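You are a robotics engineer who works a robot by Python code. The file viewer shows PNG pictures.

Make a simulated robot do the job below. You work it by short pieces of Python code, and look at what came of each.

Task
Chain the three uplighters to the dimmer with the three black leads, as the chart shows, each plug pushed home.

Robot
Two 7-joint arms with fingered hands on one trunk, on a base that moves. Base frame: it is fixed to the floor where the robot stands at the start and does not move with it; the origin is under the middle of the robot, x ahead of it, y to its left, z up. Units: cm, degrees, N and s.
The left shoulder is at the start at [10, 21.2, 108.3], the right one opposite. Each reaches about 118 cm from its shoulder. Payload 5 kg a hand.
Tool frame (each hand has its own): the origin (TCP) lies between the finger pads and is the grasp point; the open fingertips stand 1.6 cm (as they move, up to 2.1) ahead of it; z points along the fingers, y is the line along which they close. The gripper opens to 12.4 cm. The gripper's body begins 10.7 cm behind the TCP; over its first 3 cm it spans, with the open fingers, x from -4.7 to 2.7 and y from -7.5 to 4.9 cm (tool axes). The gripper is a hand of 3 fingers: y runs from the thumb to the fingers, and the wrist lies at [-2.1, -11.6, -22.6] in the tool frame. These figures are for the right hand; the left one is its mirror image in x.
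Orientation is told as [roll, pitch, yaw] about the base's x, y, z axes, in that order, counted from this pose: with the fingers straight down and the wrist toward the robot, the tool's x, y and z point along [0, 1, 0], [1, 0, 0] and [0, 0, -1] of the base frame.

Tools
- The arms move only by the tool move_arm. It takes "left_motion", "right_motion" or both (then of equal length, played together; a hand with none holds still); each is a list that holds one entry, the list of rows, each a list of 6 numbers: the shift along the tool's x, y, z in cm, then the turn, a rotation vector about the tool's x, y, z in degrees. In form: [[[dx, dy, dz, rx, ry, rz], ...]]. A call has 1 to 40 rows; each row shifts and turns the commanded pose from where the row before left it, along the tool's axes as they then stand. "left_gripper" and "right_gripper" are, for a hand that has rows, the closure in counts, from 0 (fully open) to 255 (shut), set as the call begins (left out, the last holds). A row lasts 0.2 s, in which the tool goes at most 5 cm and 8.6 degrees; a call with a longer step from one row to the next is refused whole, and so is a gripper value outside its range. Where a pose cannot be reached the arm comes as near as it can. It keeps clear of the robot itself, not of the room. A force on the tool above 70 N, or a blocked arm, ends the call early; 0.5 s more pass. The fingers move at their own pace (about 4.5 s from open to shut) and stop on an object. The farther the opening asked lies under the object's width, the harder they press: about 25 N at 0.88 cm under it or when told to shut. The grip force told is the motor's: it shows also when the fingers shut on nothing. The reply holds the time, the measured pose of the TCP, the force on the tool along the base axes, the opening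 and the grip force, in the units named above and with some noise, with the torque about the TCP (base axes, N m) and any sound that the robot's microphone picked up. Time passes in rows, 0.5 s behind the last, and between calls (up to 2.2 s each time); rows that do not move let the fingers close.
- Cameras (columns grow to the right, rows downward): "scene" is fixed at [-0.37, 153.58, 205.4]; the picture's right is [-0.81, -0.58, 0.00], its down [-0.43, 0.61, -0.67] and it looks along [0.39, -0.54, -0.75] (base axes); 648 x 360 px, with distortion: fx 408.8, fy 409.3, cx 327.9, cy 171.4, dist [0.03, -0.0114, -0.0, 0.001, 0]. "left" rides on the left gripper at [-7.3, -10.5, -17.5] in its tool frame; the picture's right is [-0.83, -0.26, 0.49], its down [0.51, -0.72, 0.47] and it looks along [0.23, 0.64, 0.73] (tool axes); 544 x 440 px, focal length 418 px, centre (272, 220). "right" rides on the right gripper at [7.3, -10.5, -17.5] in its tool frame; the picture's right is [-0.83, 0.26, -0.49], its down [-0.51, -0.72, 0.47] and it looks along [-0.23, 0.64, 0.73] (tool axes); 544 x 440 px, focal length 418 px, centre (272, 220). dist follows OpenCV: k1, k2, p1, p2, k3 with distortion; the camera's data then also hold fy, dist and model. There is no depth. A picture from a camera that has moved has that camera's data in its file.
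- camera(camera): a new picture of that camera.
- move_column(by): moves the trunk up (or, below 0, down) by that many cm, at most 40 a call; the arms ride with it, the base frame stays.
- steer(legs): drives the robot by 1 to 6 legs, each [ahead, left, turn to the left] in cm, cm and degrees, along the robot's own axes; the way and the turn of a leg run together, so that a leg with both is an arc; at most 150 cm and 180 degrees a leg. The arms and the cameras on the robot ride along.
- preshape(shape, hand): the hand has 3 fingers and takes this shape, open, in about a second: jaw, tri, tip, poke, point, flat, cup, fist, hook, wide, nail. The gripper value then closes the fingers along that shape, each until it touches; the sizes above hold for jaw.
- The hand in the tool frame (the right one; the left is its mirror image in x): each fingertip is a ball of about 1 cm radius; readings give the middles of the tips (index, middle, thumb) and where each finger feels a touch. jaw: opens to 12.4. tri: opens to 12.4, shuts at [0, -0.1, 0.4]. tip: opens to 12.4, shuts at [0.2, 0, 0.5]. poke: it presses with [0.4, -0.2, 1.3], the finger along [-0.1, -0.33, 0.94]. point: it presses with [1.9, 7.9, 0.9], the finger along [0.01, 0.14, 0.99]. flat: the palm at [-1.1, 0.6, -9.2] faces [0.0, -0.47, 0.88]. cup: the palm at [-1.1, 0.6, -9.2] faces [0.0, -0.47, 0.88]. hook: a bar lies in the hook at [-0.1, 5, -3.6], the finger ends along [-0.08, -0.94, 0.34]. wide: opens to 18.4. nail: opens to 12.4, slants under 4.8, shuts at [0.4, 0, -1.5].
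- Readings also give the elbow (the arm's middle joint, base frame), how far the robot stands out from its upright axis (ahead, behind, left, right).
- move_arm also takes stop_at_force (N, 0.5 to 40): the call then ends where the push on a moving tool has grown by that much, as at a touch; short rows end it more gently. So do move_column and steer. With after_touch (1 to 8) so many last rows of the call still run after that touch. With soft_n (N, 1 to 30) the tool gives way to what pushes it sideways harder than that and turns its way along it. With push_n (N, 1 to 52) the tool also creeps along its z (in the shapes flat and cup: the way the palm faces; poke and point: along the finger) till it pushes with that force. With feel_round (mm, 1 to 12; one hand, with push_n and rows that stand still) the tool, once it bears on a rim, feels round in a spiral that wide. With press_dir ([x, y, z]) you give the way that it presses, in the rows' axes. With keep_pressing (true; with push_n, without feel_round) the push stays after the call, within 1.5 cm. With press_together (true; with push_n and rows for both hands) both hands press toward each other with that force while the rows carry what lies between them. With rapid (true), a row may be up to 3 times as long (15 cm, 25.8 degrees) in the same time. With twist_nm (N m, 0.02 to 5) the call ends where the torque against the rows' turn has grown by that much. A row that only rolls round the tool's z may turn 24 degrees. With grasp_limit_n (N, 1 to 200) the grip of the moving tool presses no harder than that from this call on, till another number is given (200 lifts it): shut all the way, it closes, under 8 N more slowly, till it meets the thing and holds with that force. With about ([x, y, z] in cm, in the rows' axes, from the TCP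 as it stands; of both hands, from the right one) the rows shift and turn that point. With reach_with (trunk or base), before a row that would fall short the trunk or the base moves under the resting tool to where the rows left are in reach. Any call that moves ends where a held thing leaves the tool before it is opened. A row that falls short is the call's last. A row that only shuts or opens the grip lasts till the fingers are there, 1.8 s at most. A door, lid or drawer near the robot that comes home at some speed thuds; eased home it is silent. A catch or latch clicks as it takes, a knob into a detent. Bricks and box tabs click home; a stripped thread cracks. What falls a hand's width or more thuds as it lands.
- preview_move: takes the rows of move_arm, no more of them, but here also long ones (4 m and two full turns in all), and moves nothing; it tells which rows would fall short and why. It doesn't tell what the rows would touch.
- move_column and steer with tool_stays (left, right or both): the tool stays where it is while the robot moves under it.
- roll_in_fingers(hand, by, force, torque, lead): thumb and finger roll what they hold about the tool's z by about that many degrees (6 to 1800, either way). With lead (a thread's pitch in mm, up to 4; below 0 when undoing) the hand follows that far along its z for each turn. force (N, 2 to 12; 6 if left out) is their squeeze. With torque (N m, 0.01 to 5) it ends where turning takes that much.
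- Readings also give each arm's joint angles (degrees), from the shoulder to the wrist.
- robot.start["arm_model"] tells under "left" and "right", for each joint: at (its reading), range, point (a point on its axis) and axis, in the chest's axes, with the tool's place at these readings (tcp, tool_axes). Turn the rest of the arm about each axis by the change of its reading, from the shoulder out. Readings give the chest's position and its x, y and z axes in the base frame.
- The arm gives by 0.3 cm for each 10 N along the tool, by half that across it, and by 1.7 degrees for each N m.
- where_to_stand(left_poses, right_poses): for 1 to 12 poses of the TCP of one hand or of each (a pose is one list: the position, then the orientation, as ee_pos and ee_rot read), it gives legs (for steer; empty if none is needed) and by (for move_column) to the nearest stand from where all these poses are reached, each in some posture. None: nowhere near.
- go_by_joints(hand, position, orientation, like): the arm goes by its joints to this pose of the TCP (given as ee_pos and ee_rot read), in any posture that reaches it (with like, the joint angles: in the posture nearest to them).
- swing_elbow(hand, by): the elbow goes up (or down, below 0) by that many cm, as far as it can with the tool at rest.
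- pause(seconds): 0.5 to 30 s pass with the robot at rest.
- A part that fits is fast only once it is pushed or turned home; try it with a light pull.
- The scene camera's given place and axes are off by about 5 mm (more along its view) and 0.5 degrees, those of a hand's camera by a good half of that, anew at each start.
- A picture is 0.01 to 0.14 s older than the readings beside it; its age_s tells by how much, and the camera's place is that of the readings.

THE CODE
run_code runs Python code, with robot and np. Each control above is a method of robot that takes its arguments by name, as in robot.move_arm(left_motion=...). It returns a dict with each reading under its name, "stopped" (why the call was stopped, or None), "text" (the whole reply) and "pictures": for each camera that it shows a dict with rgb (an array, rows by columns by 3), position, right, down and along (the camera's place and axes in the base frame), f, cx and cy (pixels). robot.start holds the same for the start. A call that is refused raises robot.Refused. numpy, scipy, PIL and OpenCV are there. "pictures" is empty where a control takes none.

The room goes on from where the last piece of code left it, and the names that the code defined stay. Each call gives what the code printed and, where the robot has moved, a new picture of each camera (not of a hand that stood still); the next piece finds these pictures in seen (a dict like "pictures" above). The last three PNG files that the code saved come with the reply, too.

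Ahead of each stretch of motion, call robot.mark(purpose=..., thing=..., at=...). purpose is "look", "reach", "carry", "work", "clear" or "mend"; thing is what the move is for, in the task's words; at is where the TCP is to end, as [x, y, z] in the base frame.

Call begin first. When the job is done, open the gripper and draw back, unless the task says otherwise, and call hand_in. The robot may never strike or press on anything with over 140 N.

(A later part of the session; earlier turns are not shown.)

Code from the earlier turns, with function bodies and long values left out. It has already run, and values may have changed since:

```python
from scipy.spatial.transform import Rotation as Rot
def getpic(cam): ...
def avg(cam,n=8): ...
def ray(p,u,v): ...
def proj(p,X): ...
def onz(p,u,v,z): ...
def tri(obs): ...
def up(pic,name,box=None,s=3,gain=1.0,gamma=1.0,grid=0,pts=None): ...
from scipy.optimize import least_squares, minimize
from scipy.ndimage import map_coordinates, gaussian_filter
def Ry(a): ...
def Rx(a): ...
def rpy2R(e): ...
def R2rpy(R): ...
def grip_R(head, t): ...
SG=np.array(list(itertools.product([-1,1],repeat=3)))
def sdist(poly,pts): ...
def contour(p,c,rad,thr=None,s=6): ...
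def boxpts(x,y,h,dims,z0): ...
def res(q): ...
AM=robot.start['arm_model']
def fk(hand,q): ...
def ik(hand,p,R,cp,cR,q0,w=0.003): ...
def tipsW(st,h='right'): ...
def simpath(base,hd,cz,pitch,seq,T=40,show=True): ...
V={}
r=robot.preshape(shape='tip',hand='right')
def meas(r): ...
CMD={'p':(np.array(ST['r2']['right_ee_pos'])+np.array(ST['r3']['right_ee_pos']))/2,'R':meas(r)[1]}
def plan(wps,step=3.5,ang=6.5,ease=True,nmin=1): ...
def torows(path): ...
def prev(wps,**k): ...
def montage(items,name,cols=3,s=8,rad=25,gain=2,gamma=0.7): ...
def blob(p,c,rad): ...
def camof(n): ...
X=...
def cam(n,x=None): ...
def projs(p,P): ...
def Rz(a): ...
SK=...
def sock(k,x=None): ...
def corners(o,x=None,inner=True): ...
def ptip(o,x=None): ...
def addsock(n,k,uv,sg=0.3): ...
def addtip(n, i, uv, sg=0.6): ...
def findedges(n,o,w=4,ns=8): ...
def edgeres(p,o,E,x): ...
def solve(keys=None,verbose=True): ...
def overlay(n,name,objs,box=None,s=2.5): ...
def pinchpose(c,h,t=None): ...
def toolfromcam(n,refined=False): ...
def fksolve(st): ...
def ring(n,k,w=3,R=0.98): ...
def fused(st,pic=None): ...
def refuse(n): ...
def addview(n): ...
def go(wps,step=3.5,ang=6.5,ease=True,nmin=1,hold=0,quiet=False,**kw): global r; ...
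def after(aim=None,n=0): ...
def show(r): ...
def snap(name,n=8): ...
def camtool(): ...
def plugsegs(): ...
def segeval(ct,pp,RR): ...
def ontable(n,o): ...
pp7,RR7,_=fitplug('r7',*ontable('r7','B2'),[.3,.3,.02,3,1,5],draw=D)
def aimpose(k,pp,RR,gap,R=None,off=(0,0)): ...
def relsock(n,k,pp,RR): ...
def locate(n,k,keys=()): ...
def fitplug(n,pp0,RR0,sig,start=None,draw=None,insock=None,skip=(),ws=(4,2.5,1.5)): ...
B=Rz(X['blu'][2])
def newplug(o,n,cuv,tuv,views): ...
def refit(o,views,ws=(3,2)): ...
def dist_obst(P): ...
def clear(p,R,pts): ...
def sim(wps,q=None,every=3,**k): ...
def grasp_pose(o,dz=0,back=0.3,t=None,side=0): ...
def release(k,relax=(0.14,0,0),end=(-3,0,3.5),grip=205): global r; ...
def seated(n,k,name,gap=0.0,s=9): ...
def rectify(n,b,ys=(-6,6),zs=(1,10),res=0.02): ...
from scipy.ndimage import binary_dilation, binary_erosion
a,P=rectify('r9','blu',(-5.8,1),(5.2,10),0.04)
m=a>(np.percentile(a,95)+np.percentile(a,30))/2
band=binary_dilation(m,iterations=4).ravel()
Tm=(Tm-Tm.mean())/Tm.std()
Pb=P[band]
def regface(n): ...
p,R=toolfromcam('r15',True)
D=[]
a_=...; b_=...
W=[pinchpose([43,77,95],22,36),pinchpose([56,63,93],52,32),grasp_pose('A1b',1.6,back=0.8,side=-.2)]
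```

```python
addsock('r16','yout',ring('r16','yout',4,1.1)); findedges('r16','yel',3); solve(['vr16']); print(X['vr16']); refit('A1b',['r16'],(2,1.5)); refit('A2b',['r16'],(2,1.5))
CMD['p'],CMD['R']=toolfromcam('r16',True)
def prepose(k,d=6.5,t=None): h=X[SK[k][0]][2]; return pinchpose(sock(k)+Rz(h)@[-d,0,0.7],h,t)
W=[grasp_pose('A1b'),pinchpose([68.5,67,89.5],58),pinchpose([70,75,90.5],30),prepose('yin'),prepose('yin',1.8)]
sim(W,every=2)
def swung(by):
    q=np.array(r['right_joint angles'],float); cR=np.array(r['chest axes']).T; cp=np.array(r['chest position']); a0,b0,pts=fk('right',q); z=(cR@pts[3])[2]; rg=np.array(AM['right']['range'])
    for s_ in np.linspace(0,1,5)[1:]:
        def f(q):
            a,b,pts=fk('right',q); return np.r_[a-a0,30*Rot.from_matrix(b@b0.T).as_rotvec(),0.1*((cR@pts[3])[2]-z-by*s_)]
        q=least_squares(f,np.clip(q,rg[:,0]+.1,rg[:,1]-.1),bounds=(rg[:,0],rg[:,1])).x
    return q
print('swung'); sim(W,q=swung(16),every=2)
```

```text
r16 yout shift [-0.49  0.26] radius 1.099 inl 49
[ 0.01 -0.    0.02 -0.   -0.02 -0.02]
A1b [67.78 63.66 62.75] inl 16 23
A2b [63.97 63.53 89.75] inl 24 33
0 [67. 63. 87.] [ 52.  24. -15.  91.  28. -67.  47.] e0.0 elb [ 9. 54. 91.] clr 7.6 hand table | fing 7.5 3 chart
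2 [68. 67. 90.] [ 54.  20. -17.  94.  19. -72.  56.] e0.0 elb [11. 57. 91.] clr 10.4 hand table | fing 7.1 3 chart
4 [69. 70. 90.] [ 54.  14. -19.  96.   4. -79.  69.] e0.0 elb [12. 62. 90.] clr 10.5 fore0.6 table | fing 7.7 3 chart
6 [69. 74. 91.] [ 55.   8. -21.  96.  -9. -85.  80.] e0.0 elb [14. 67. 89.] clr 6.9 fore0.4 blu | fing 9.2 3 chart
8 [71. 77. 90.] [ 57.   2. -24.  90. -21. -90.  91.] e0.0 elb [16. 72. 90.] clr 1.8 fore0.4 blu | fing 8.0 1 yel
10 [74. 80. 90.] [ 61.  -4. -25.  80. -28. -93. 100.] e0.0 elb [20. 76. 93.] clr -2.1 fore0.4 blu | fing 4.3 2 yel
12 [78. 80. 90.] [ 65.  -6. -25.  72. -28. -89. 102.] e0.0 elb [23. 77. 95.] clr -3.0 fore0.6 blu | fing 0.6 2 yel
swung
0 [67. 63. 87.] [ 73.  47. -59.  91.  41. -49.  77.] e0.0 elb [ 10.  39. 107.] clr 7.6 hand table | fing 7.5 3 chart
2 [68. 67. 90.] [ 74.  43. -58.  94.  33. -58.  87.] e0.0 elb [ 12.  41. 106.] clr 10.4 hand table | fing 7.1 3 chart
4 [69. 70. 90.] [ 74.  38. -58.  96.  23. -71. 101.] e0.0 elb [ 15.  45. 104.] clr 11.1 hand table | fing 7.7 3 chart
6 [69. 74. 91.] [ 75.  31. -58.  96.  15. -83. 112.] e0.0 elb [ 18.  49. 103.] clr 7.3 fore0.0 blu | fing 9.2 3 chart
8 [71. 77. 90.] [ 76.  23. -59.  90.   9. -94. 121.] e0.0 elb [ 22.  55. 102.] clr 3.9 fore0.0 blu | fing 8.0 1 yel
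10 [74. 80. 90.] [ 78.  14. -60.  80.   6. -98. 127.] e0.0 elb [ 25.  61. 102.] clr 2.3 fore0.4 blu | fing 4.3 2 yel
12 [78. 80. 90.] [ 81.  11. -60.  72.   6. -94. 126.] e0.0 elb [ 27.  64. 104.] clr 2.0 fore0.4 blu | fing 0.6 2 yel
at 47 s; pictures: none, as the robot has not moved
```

```python
sim(W,q=swung(23),every=4)
r=robot.swing_elbow(hand='right',by=23); after((CMD['p'],CMD['R']))
sim(W,every=2)
snap('r17'); addsock('r17','yout',ring('r17','yout',4,1.1)); findedges('r17','yel',3); findedges('r17','A1b',2); findedges('r17','A2b',2); solve(['vr17']); print(X['vr17']); CMD['p'],CMD['R']=toolfromcam('r17',True); print(CMD['p'])
```

```text
0 [67. 63. 87.] [ 87.  50. -80.  91.  43. -42.  88.] e0.0 elb [ 12.  37. 114.] clr 7.6 hand table | fing 7.5 3 chart
4 [69. 70. 90.] [ 87.  42. -77.  96.  28. -66. 112.] e0.0 elb [ 17.  42. 112.] clr 11.1 hand table | fing 7.7 3 chart
8 [71. 77. 90.] [ 87.  27. -76.  90.  21. -90. 133.] e0.0 elb [ 24.  51. 109.] clr 3.9 fore0.0 blu | fing 8.0 1 yel
12 [78. 80. 90.] [ 90.  15. -76.  72.  20. -92. 136.] e0.0 elb [ 29.  61. 110.] clr 4.1 fore0.4 blu | fing 0.6 2 yel
stopped None
t 49.0
right_ee_pos [67.72, 62.18, 88.33]
right_ee_rot [30.0, 0.2, -28.4]
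right_ft_force [0.0, 0.2, 0.1]
right_wrist_torque [-0.02, -0.03, -0.01]
right_gripper_width 2.48
right_grasp_force 0.2
right_fingertips [[0.17, 2.19, 0.49], [-1.29, -0.37, -5.67], [-0.09, -2.19, 0.31]]
right_joint angles [88.1, 50.8, -79.2, 90.7, 46.3, -41.6, 83.7]
right_elbow [12.08, 36.89, 114.58]
chest position [-10.74, 97.32, 128.92]
pos [67.67 62.31 88.34] meas-aim [0.06 0.03 0.08] [-0.03 -0.11 -0.15] rows 0
0 [68. 63. 87.] [ 87.  50. -79.  91.  43. -42.  87.] e0.0 elb [ 12.  37. 114.] clr 7.7 hand table | fing 7.5 3 chart
2 [68. 67. 90.] [ 87.  47. -77.  94.  36. -52.  97.] e0.0 elb [ 14.  39. 113.] clr 10.4 hand table | fing 7.1 3 chart
4 [69. 70. 90.] [ 86.  42. -76.  97.  28. -66. 112.] e0.0 elb [ 17.  42. 112.] clr 11.1 hand table | fing 7.6 3 chart
6 [69. 74. 91.] [ 86.  35. -75.  96.  23. -79. 123.] e0.0 elb [ 21.  46. 110.] clr 7.3 fore0.0 blu | fing 9.2 3 chart
8 [71. 77. 90.] [ 87.  27. -75.  91.  20. -91. 132.] e0.0 elb [ 24.  52. 109.] clr 3.9 fore0.0 blu | fing 8.0 1 yel
10 [74. 80. 90.] [ 88.  18. -75.  80.  19. -96. 137.] e0.0 elb [ 28.  58. 109.] clr 3.3 fore0.0 blu | fing 4.3 2 yel
12 [78. 80. 90.] [ 89.  15. -75.  72.  19. -92. 135.] e0.0 elb [ 29.  61. 110.] clr 4.0 fore0.4 blu | fing 0.6 2 yel
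r17 yout shift [-0.55 -0.77] radius 1.098 inl 49
[ 0.    0.04  0.02 -0.04 -0.01 -0.03]
[67.64 62.31 88.3 ]
at 49 s; pictures: scene
```

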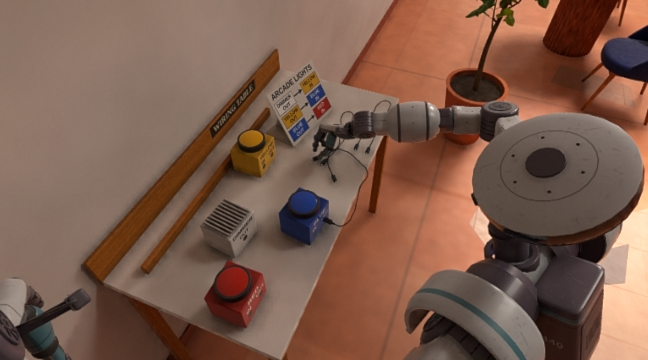

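```python
go([grasp_pose('A1b',0.9,side=-.18),grasp_pose('A1b',-0.3,side=-.18)],step=0.17,ease=False,stop_at_force=2.5)
print(tipsW(r))
snap('r18'); overlay('r18','a.png',['A1b','A2b'],(170,240,370,440),6)
```

```text
stopped stopped in row 14 (right hand): the force on the tool changed by as much as was asked; the commanded pose now lies on the row's line, as far along as the tool got
t 52.2
right_ee_pos [67.57, 63.03, 86.77]
right_ee_rot [30.0, 0.5, -31.4]
right_ft_force [-0.2, 0.2, 2.0]
right_wrist_torque [0.03, 0.02, -0.01]
right_gripper_width 2.24
right_grasp_force 0.0
right_fingertips [[0.17, 2.19, 0.49], [-1.29, -0.37, -5.67], [0.0, -2.2, 0.41]]
right_touch [None, None, [-0.87, -2.36, 1.68]]
right_joint angles [85.8, 49.8, -77.8, 91.1, 41.3, -43.6, 89.2]
right_elbow [12.44, 37.65, 112.97]
chest position [-10.75, 97.31, 128.92]
stopped in row 14 (right hand) the force on the tool changed by as much as was asked; the commanded pose now lies on the row's line, as far along as the tool got
pos [67.57 62.96 86.79] meas-aim [-0.05 -0.02  0.54] [ 0.15  0.14 -0.06] rows 14
[[69.64 62.23 86.41]
 [65.23 59.83 91.04]
 [65.8  64.35 86.43]]
at 52 s; pictures: scene, right, a.png
```

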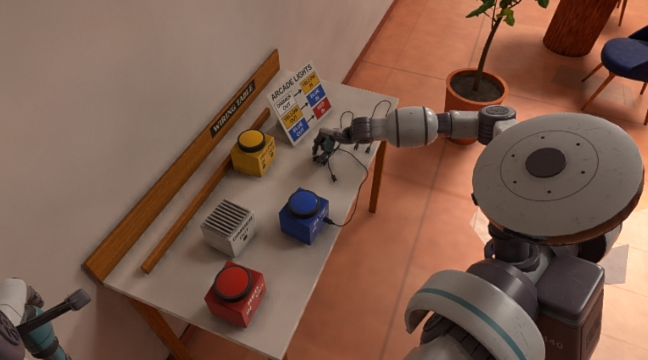

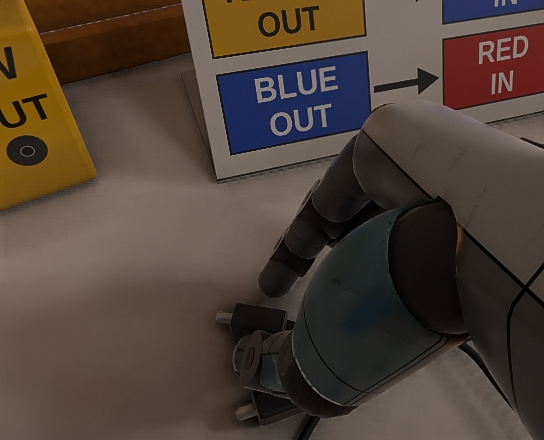

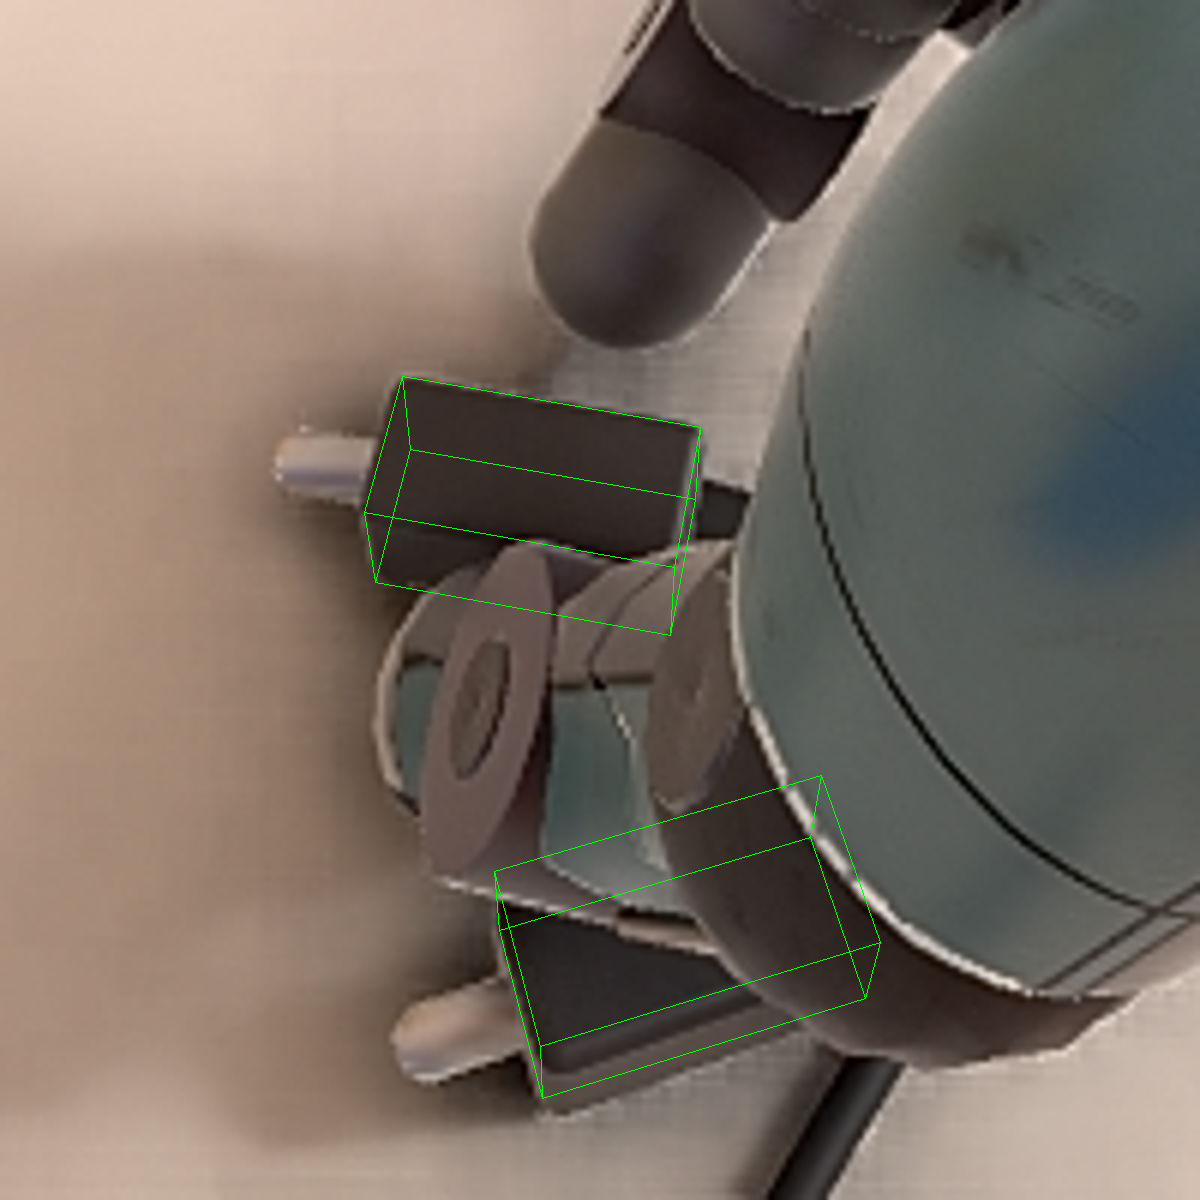

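```python
def closeon(o,down=0.12):
    p,R=grasp_pose(o,0); p[2]=CMD['p'][2]-down
    go([(p,R)],nmin=3,ease=False,hold=3,right_gripper=255); print(tipsW(r))
closeon('A1b')
snap('r19'); addsock('r19','yout',ring('r19','yout',4,1.1)); findedges('r19','yel',3); solve(['vr19']); CMD['p'],CMD['R']=toolfromcam('r19',True)
D=[]; ppG,RRG,_=fitplug('r19',*ontable('r19','A1b'),[.3,.3,.03,3,1,5],draw=D)
up(V['r19'],'a.png',(180,260,320,380),8,3,0.7,10,D[0][2])
```

```text
stopped None
t 53.8
right_ee_pos [67.5, 63.06, 86.68]
right_ee_rot [30.0, 0.5, -31.4]
right_ft_force [1.3, -1.2, 3.0]
right_mean force [-0.16, 0.05, 2.16]
right_wrist_torque [0.01, 0.05, -0.02]
right_gripper_width 0.97
right_grasp_force 15.0
right_fingertips [[0.29, 1.48, 0.45], [-1.21, -0.49, -6.63], [-0.06, -1.37, 0.31]]
right_touch [[0.18, 0.76, 0.47], None, [-0.07, -0.8, 0.59]]
right_joint angles [85.6, 49.8, -77.7, 91.3, 40.9, -43.7, 89.5]
right_elbow [12.24, 37.52, 112.89]
chest position [-10.74, 97.31, 128.92]
pos [67.47 63.01 86.74] meas-aim [ 0.01 -0.04  0.07] [ 0.16  0.12 -0.08] rows 6
[[69.01 62.7  86.42]
 [64.85 59.57 91.82]
 [66.38 63.86 86.39]]
r19 yout shift [-1.86 -1.36] radius 1.106 inl 49
r19 d [-0.09 -0.23 -0.   -0.04  0.45  4.84] sd [0.01 0.02 0.03 2.86 0.85 0.63] rms 0.36 19 tip(tool) [ 2.01 -0.19  2.35]
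at 54 s; pictures: scene, right, a.png
```

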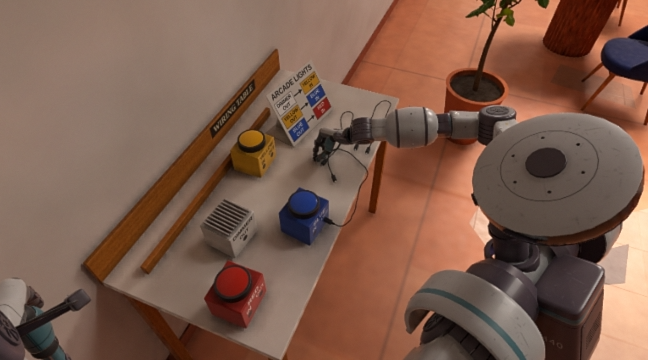

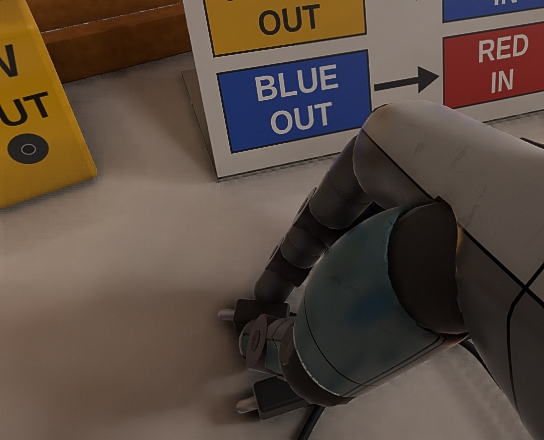

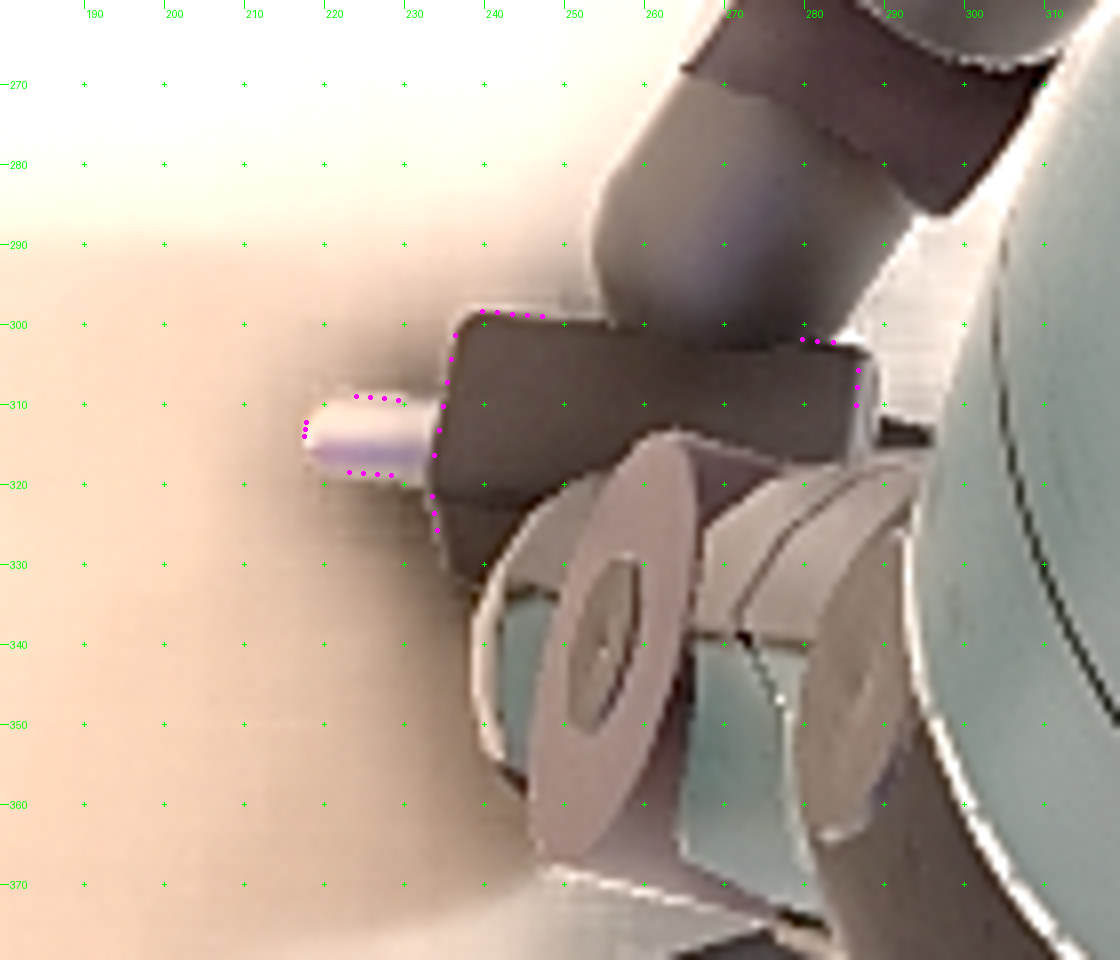

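```python
def standoff(k,pp,RR,gap,t=None): return aimpose(k,pp,RR,gap,R=prepose(k,t=t)[1])
robot.mark(purpose='carry',thing='first plug of the second lead, to the yellow uplighter IN',at=[float(a) for a in standoff('yin',ppG,RRG,-0.8)[0]])
W=[(CMD['p']+[0.1,0.3,1.2],CMD['R']),pinchpose([69,68,89.3],56),pinchpose([70.5,75.5,90],30),standoff('yin',ppG,RRG,4),standoff('yin',ppG,RRG,1.5)]
go(W,step=1.4,ang=5)
snap('r20'); locate('r20','yin')
D=[]; pp,RR,v=fitplug('r20',ppG,RRG,[.15,.08,.08,3,3,4],start=[.05,.05,0,0,0,-2],draw=D); relsock('r20','yin',pp,RR)
def zoom(n,k,D,name='a.png'): up(V[n],name,(150,255,310,375),8,2.2,0.7,10,np.r_[D[-1][2],projs(cam(n),sock(k))])
zoom('r20','yin',D); Sx=avg('scene',6); up(Sx,'b.png',(230,90,410,250),6,1.4,0.8)
```

```text
stopped None
t 58.2
right_ee_pos [75.27, 80.13, 89.81]
right_ee_rot [30.9, 0.3, -86.2]
right_ft_force [-0.1, -0.1, -0.6]
right_wrist_torque [0.02, -0.02, 0.02]
right_gripper_width 1.07
right_grasp_force 11.2
right_fingertips [[0.29, 1.48, 0.45], [-1.32, -0.19, -7.18], [0.13, -1.45, 0.24]]
right_touch [[0.25, 0.78, 0.5], None, [0.19, -0.58, 0.38]]
right_joint angles [87.0, 14.8, -72.7, 75.0, 16.4, -97.9, 139.4]
right_elbow [28.43, 60.64, 108.07]
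chest position [-10.73, 97.28, 128.89]
pos [75.26 80.18 89.83] meas-aim [-0.09  0.02 -0.1 ] [ 0.03 -0.41 -0.19] rows 19
r20 yin shift [0.98 0.48] radius 1.108 inl 49
view [-0.05 -0.01  0.04  0.03 -0.01  0.05]
r20 d [ 0.12  0.01  0.03  1.76 -0.71 -6.09] sd [0.01 0.04 0.07 2.24 0.88 0.56] rms 0.20 28 tip(tool) [2.17 0.03 2.37]
tip rel socket (in,left,up) [-1.4  -0.26 -0.03] yaw,pitch [-6.3  1.1]
at 59 s; pictures: scene, right, a.png, b.png
```

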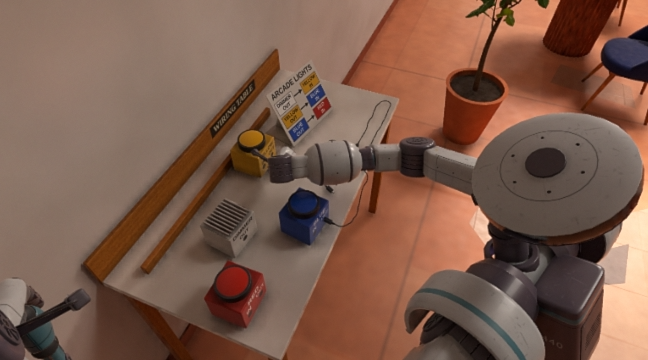

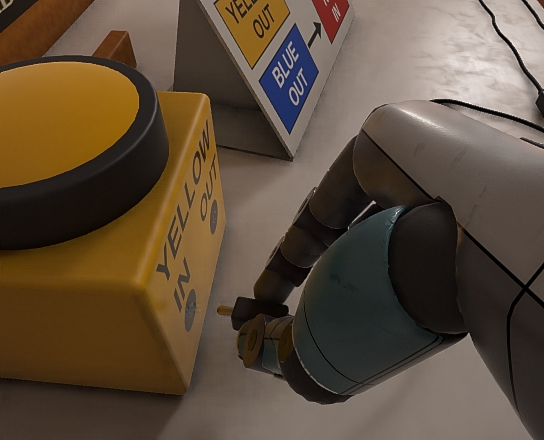

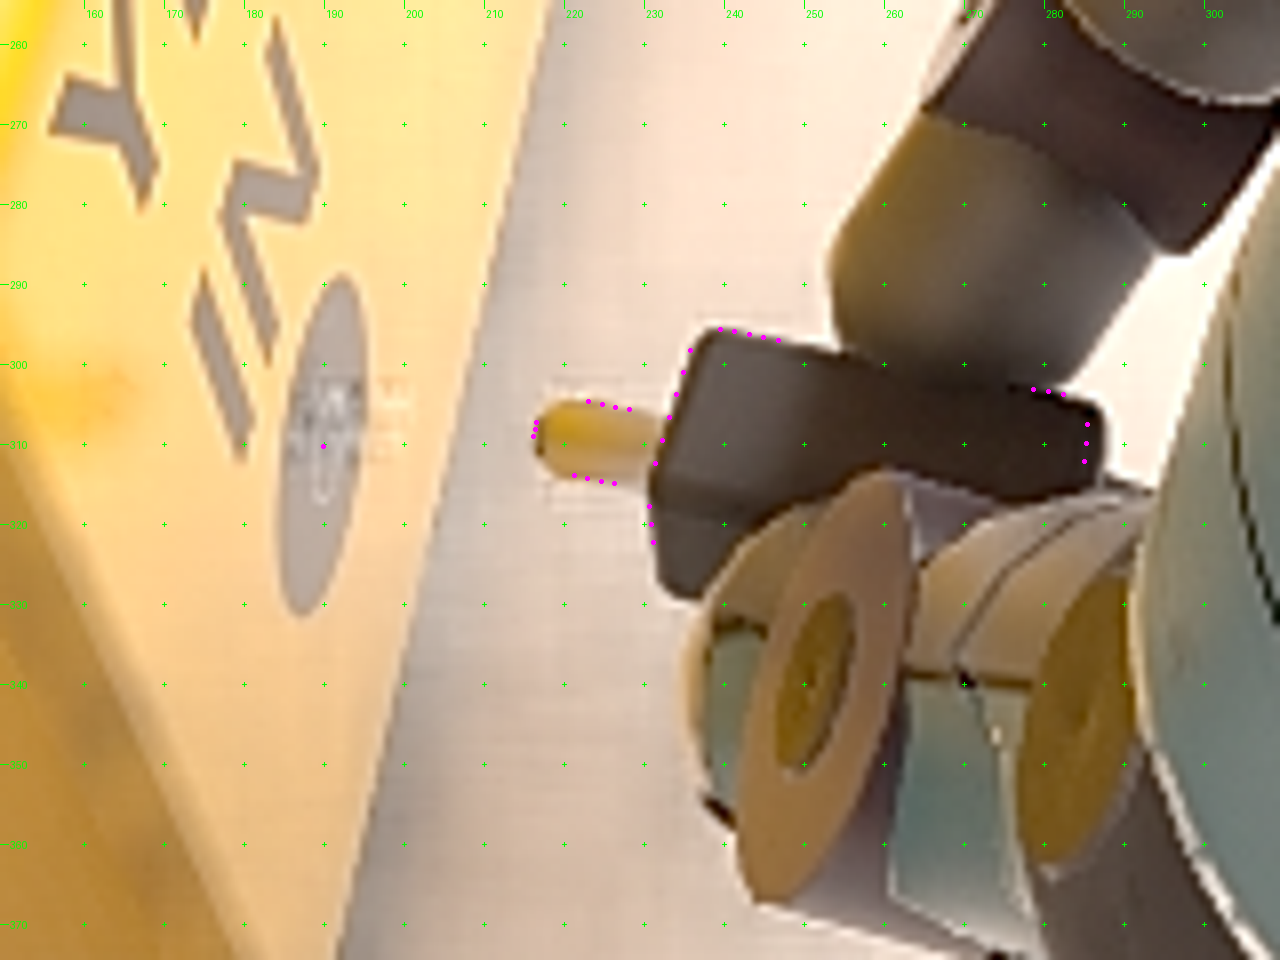

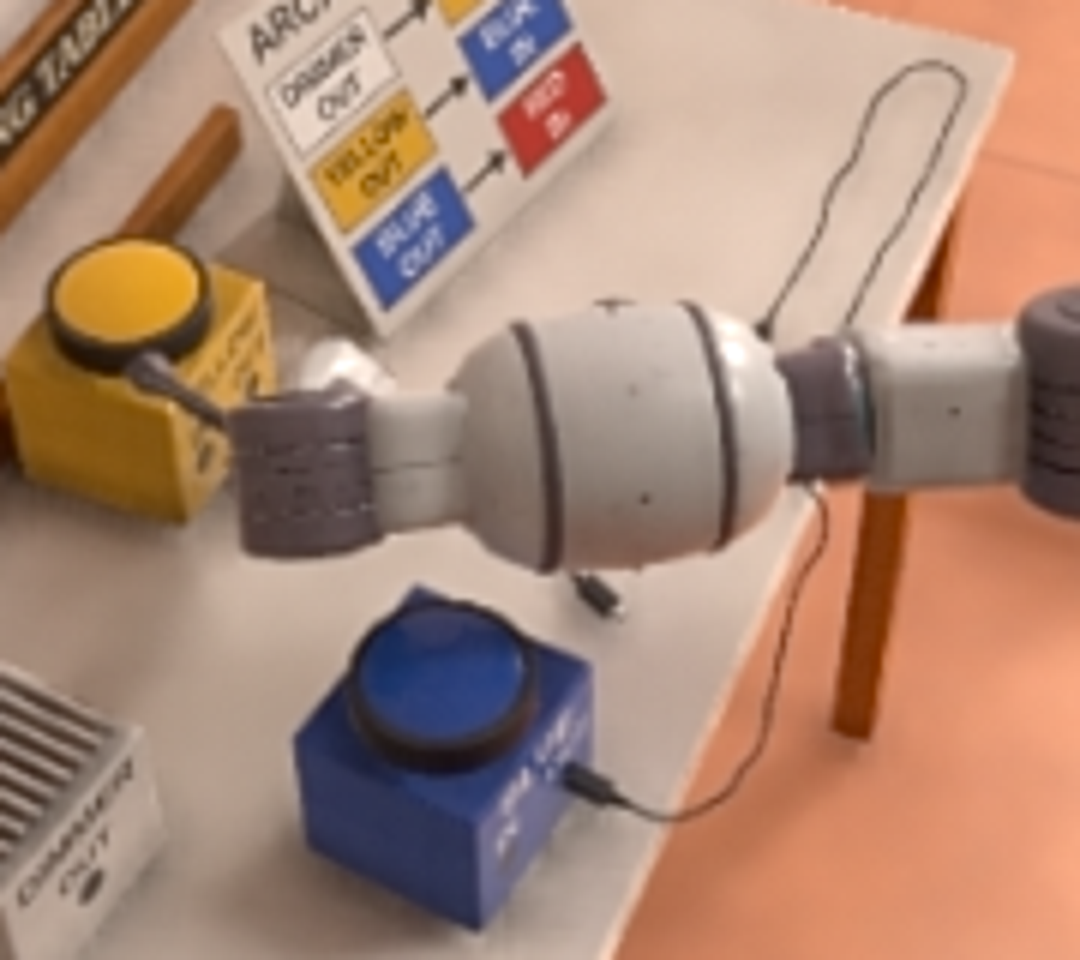

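```python
def biased(pp,RR,yaw):
    tip=pp+RR@[X['pd'][0]/2+X['pd'][3],0,0]; R2=RR@Rz(yaw); return tip-R2@[X['pd'][0]/2+X['pd'][3],0,0],R2
pb,Rb=biased(pp,RR,2)
robot.mark(purpose='work',thing='plug into the yellow uplighter IN',at=[float(a) for a in aimpose('yin',pb,Rb,-0.8)[0]])
go([aimpose('yin',pb,Rb,0.6),aimpose('yin',pb,Rb,-0.03)],step=0.3,ang=2,ease=False,stop_at_force=8)
snap('r21'); findedges('r21','yel',3,12); addsock('r21','yout',ring('r21','yout',3,1.1),.25); solve(['vr21']); print(X['vr21']); CMD['p'],CMD['R']=toolfromcam('r21',True)
D=[]; pp2,RR2,v2=fitplug('r21',ppG,RRG,[.15,.08,.08,3,3,4],start=v,draw=D,skip=[28,29,30],ws=(2.5,1.5)); relsock('r21','yin',pp2,RR2); zoom('r21','yin',D)
```

```text
stopped None
t 60.7
right_ee_pos [76.71, 80.53, 89.96]
right_ee_rot [29.6, -0.1, -81.6]
right_ft_force [-0.9, -0.3, 0.2]
right_wrist_torque [0.01, 0.04, -0.02]
right_gripper_width 0.96
right_grasp_force 11.1
right_fingertips [[0.29, 1.48, 0.45], [-1.32, -0.19, -7.18], [0.29, -1.38, 0.47]]
right_touch [[0.23, 0.83, 0.52], None, [0.19, -0.65, 0.48]]
right_joint angles [87.9, 14.5, -72.8, 73.2, 17.3, -94.4, 134.6]
right_elbow [29.12, 60.86, 108.82]
chest position [-10.73, 97.28, 128.89]
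pos [76.7  80.56 90.07] meas-aim [-0.01  0.05  0.16] [-0.25  0.17  0.34] rows 5
r21 yout shift [ 0.01 -0.45] radius 1.099 inl 49
[-0.02  0.01  0.07 -0.01  0.02  0.04]
r21 d [ 0.09  0.02  0.01  1.    0.1  -6.56] sd [0.02 0.04 0.07 2.21 1.83 1.01] rms 0.25 25 tip(tool) [2.11 0.06 2.4 ]
tip rel socket (in,left,up) [0.01 0.01 0.03] yaw,pitch [-2.18 -1.02]
at 61 s; pictures: scene, right, a.png
```

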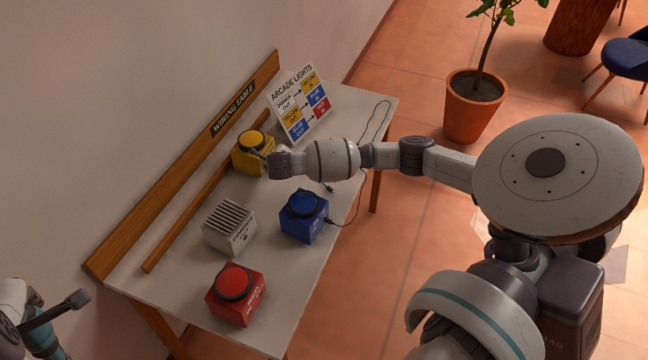

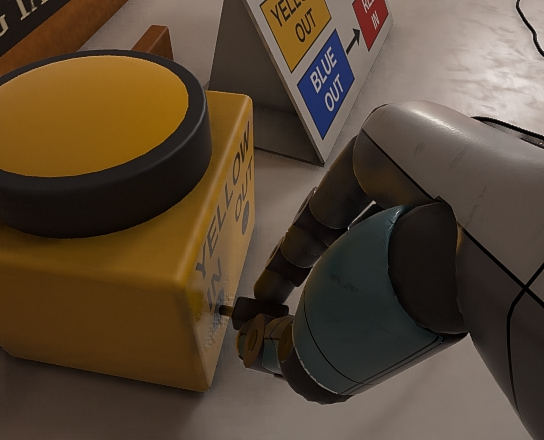

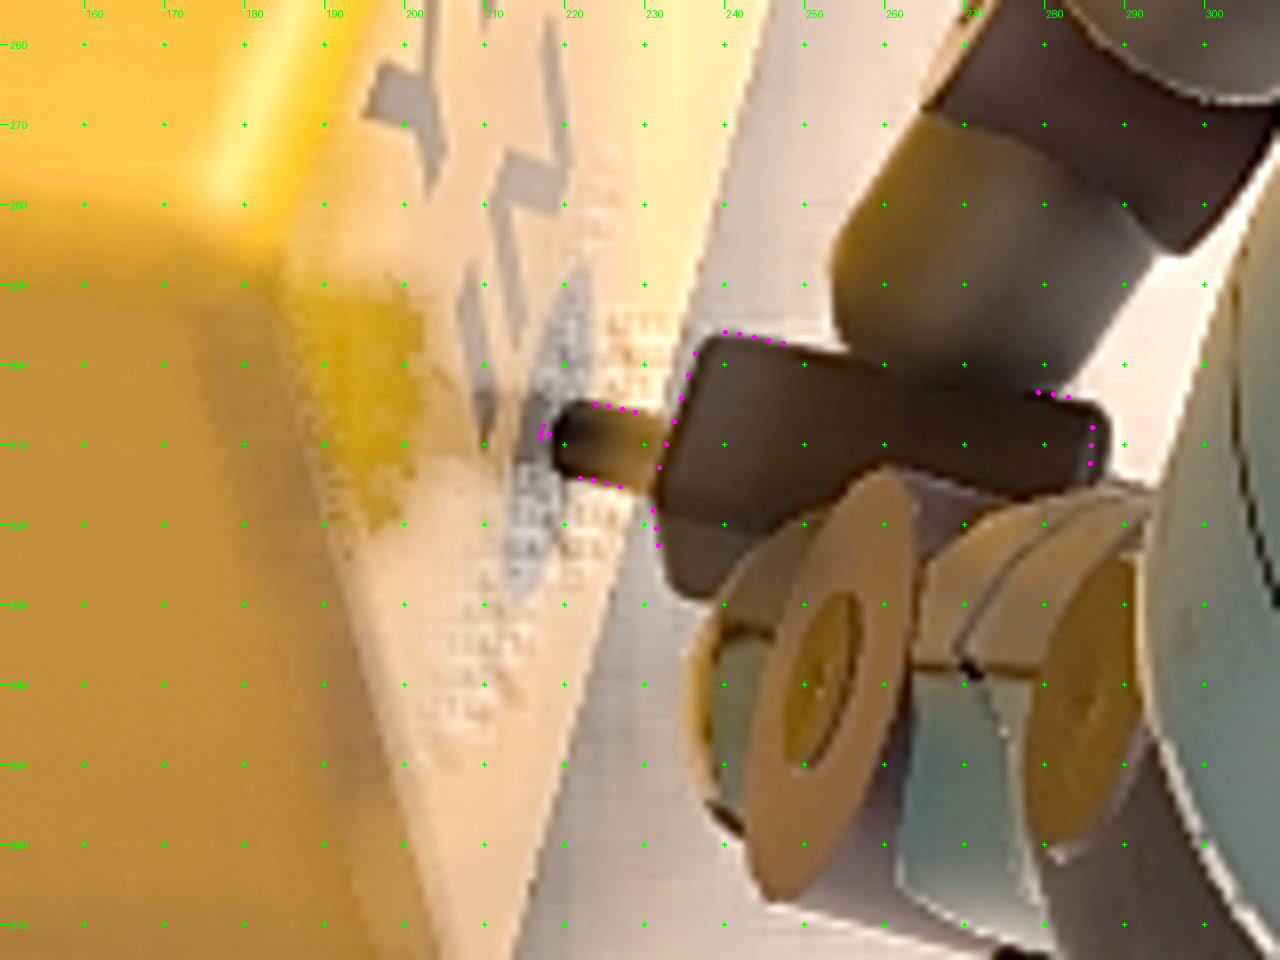

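```python
def press(k,travel=1.6,side=0,down=0.15):
    B=Rz(X[SK[k][0]][2]); go([(CMD['p']+B@[travel,side,-down],CMD['R'])],step=0.17,ease=False,stop_at_force=20); print('F box',B.T@r['right_ft_force'])
def depth(n,k,start):
    snap(n); findedges(n,SK[k][0],3,12); solve(['v'+n]); CMD['p'],CMD['R']=toolfromcam(n,True)
    D=[]; a_,b_,v_=fitplug(n,ppG,RRG,[.3,.1,.1,3,6,6],start=start,draw=D,insock=k,skip=range(8,17),ws=(3,2,1.5)); relsock(n,k,a_,b_); zoom(n,k,D); return v_
press('yin')
v3=depth('r22','yin',[-.1,0,0,0,3,-1])
```

```text
stopped None
t 63.1
right_ee_pos [77.72, 80.46, 90.07]
right_ee_rot [29.4, -0.3, -82.2]
right_ft_force [-15.4, -6.9, 3.3]
right_wrist_torque [-0.04, 0.03, -0.18]
right_gripper_width 0.98
right_grasp_force 24.5
right_fingertips [[0.52, 1.53, 0.48], [-1.27, -0.2, -7.08], [-0.38, -1.03, 0.23]]
right_touch [[0.47, 0.96, 0.56], None, [-0.22, -0.42, 0.2]]
right_joint angles [88.7, 13.2, -73.5, 70.2, 17.8, -93.3, 134.6]
right_elbow [29.52, 61.49, 109.17]
chest position [-10.93, 97.24, 128.91]
pos [77.68 80.62 90.06] meas-aim [-0.6  -0.27  0.21] [-0.18  0.11 -0.42] rows 10
F box [-16.55  -3.27   3.3 ]
r22 d [ 0.01  0.   -0.02  0.14  1.89 -1.3 ] sd [0.3  0.05 0.08 2.9  2.88 1.97] rms 0.46 8 tip(tool) [ 1.96 -0.14  2.44]
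tip rel socket (in,left,up) [ 0.85  0.03 -0.04] yaw,pitch [ 2.62 -2.97]
at 63 s; pictures: scene, right, a.png
```

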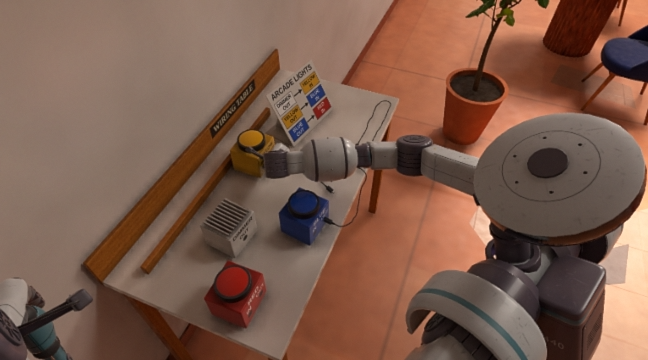

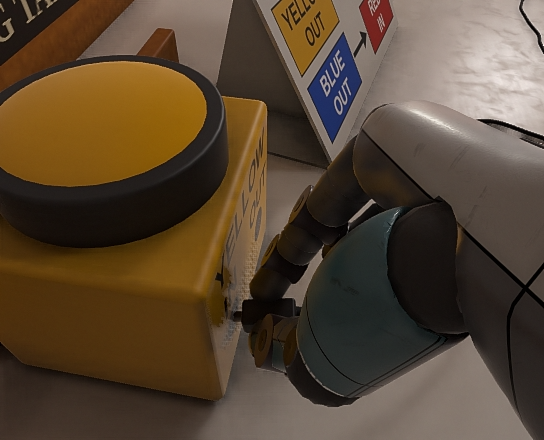

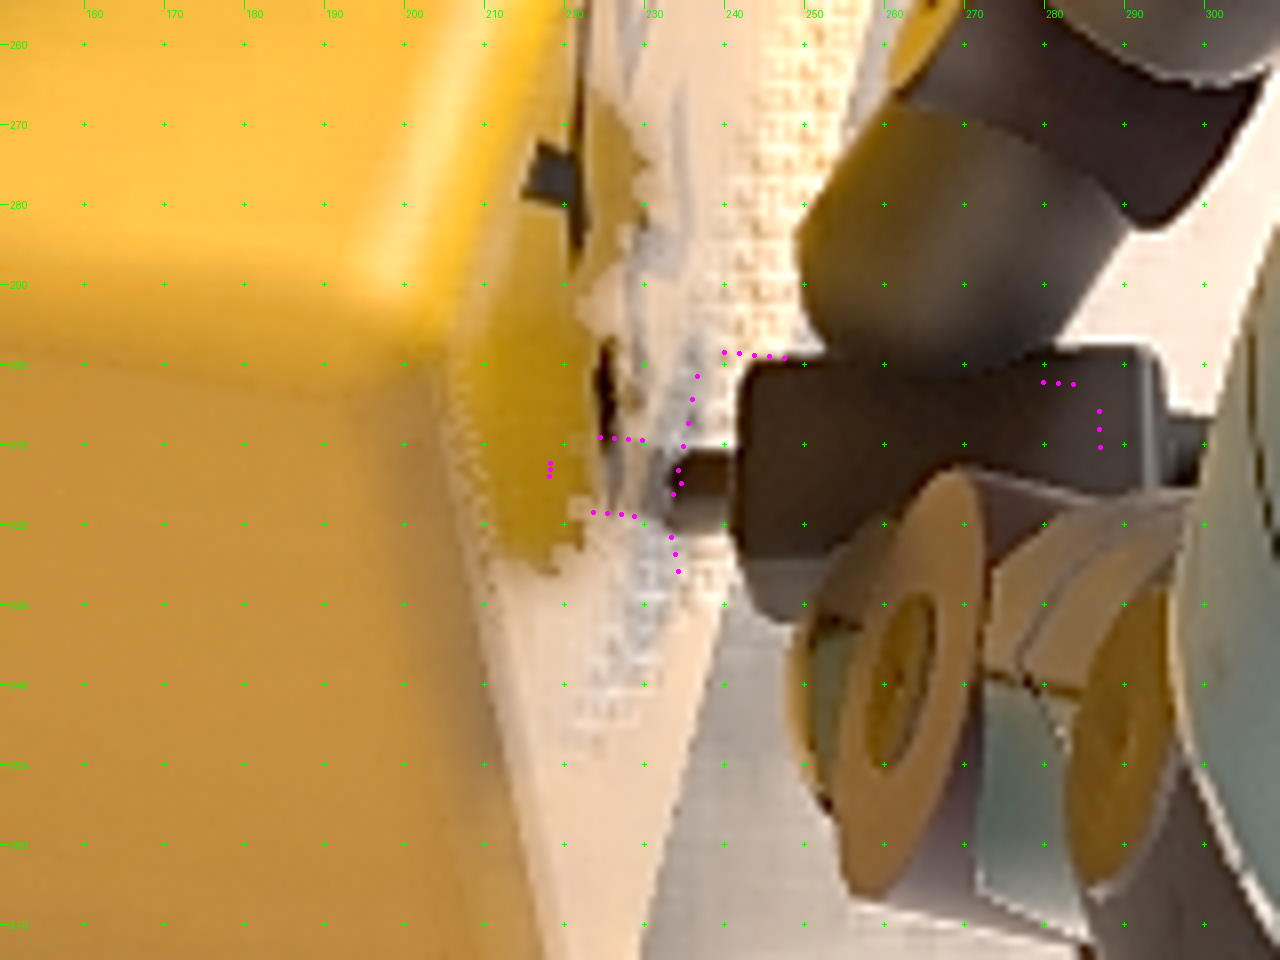

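```python
addsock('r22','yin',(232.8,316.3),.4); solve(['vr22']); print(X['vr22']); CMD['p'],CMD['R']=toolfromcam('r22',True)
D=[]; pp3,RR3,v3=fitplug('r22',ppG,RRG,[.5,.15,.12,3,6,8],start=[-.37,-.1,.05,0,3,5],draw=D,insock='yin'); relsock('r22','yin',pp3,RR3); zoom('r22','yin',D); overlay('r22','b.png',['yel'],s=2)
```

```text
[ 0.05 -0.05  0.06  0.06  0.01 -0.02]
r22 d [-0.32 -0.18  0.02  0.35  3.18  6.52] sd [0.01 0.03 0.04 2.44 0.99 0.6 ] rms 0.26 24 tip(tool) [ 1.62 -0.24  2.26]
tip rel socket (in,left,up) [ 0.44  0.09 -0.03] yaw,pitch [10.38 -4.32]
at 63 s; pictures: a.png, b.png
```

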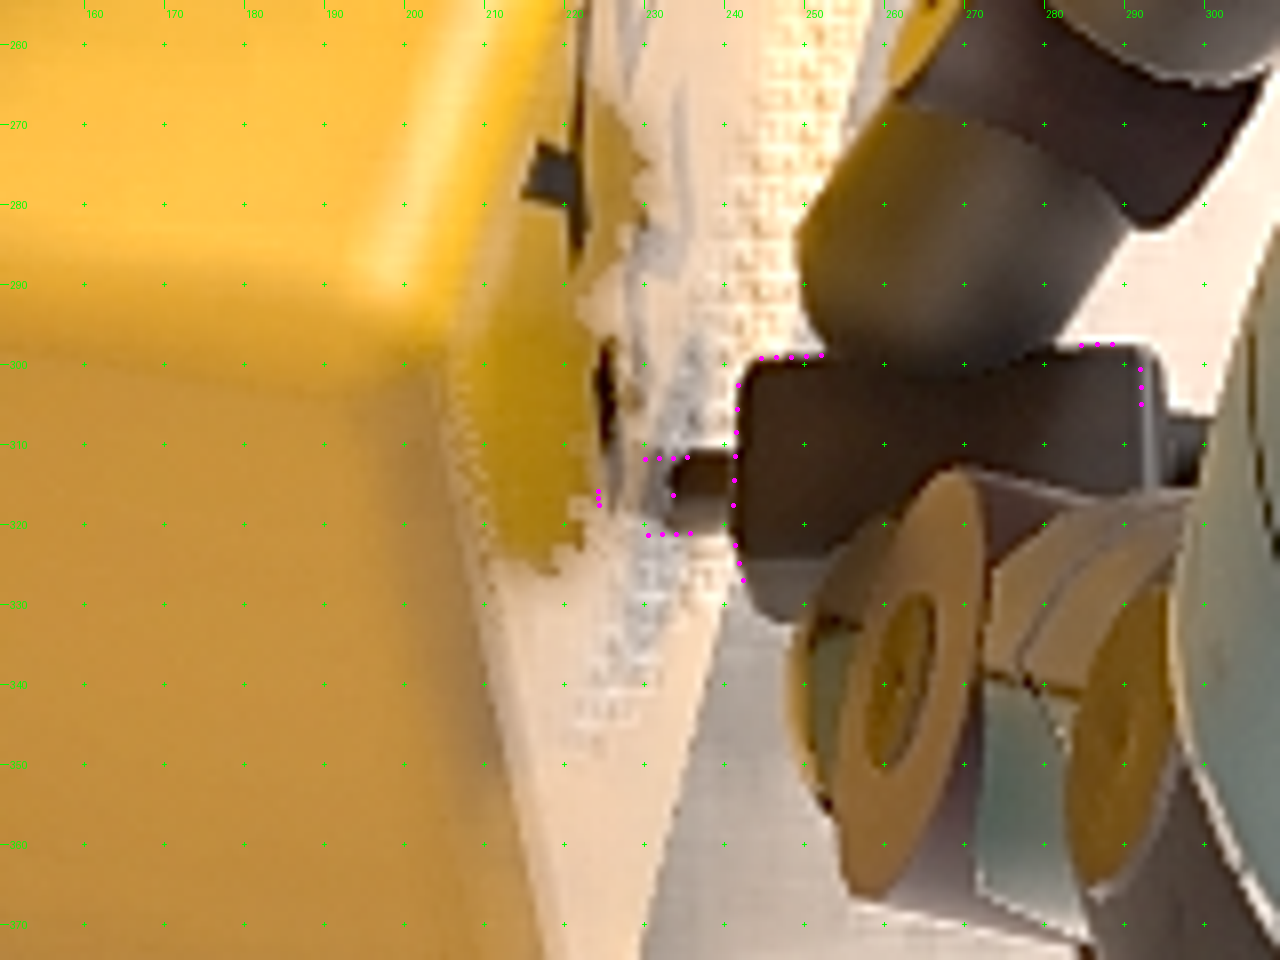

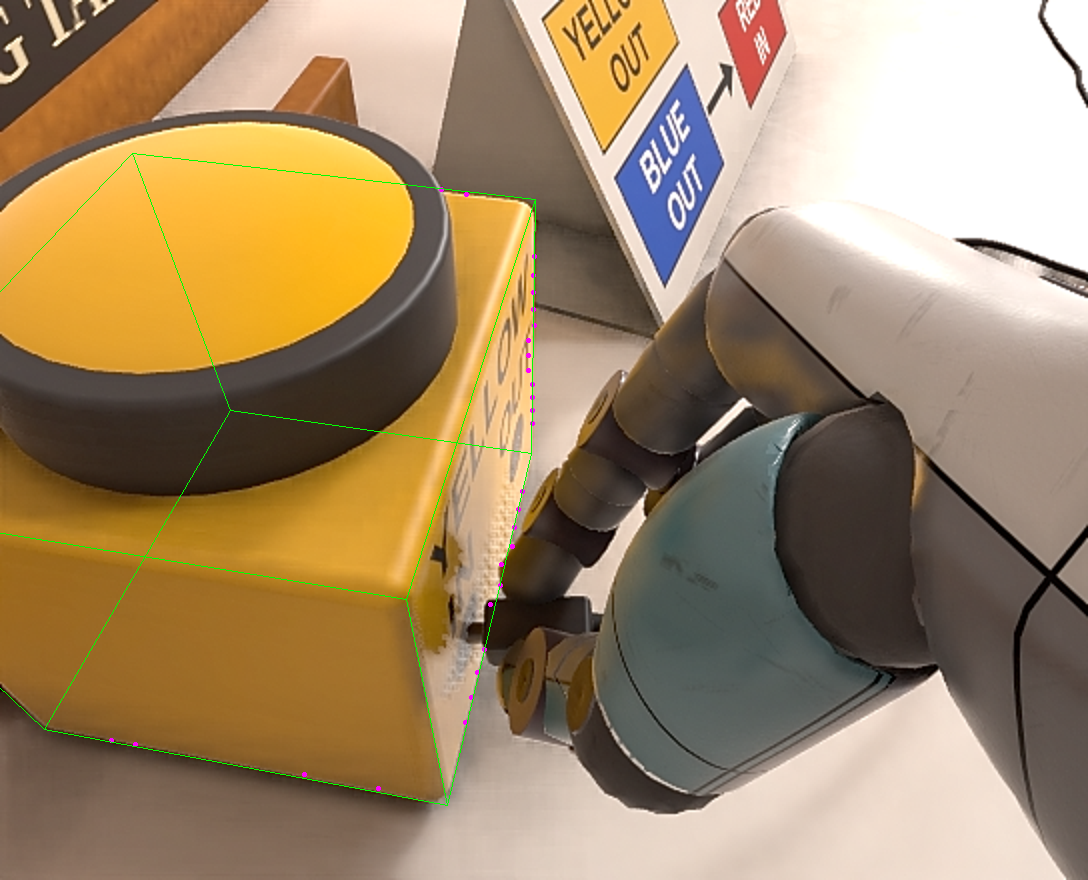

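```python
W=[aimpose('yin',pp3,RR3,-0.58)]; sim(W,step=.15,ang=2,ease=False,every=10)
go(W,step=0.15,ang=2,ease=False,stop_at_force=12); print('F box',Rz(X['yel'][2]).T@r['right_ft_force'])
v4=depth('r23','yin',v3+[.1,0,0,0,0,0])
```

```text
0 [78. 81. 90.] [ 89.  13. -73.  70.  17. -94. 136.] e0.0 elb [ 29.  62. 109.] clr 3.5 fore0.4 blu | fing 0.4 2 yel
5 [78. 81. 90.] [ 88.  10. -73.  67.  14. -98. 144.] e0.0 elb [ 30.  65. 109.] clr 2.1 fore0.4 blu | fing 0.1 2 yel
stopped None
t 64.8
right_ee_pos [77.96, 80.8, 90.03]
right_ee_rot [34.1, 0.7, -92.7]
right_ft_force [-14.9, -8.8, 4.6]
right_wrist_torque [-0.06, 0.0, -0.18]
right_gripper_width 0.98
right_grasp_force 24.9
right_fingertips [[0.62, 1.61, 0.48], [-1.27, -0.2, -7.08], [-0.65, -0.85, 0.03]]
right_touch [[0.25, 1.0, 0.53], None, [-0.28, -0.17, 0.2]]
right_joint angles [87.6, 9.6, -71.9, 66.5, 13.8, -97.8, 144.2]
right_elbow [30.06, 64.76, 108.49]
chest position [-10.93, 97.23, 128.91]
pos [77.89 80.93 90.  ] meas-aim [0.22 0.04 0.1 ] [ 0.27 -0.36 -0.21] rows 6
F box [-16.49  -5.24   4.6 ]
r23 d [ 0.18 -0.11  0.02 -0.16  9.6   8.81] sd [0.25 0.06 0.08 2.82 3.36 2.12] rms 0.54 4 tip(tool) [ 1.81 -0.46  2.69]
tip rel socket (in,left,up) [ 1.23 -0.01 -0.09] yaw,pitch [ 2.05 -6.08]
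at 65 s; pictures: scene, right, a.png
```

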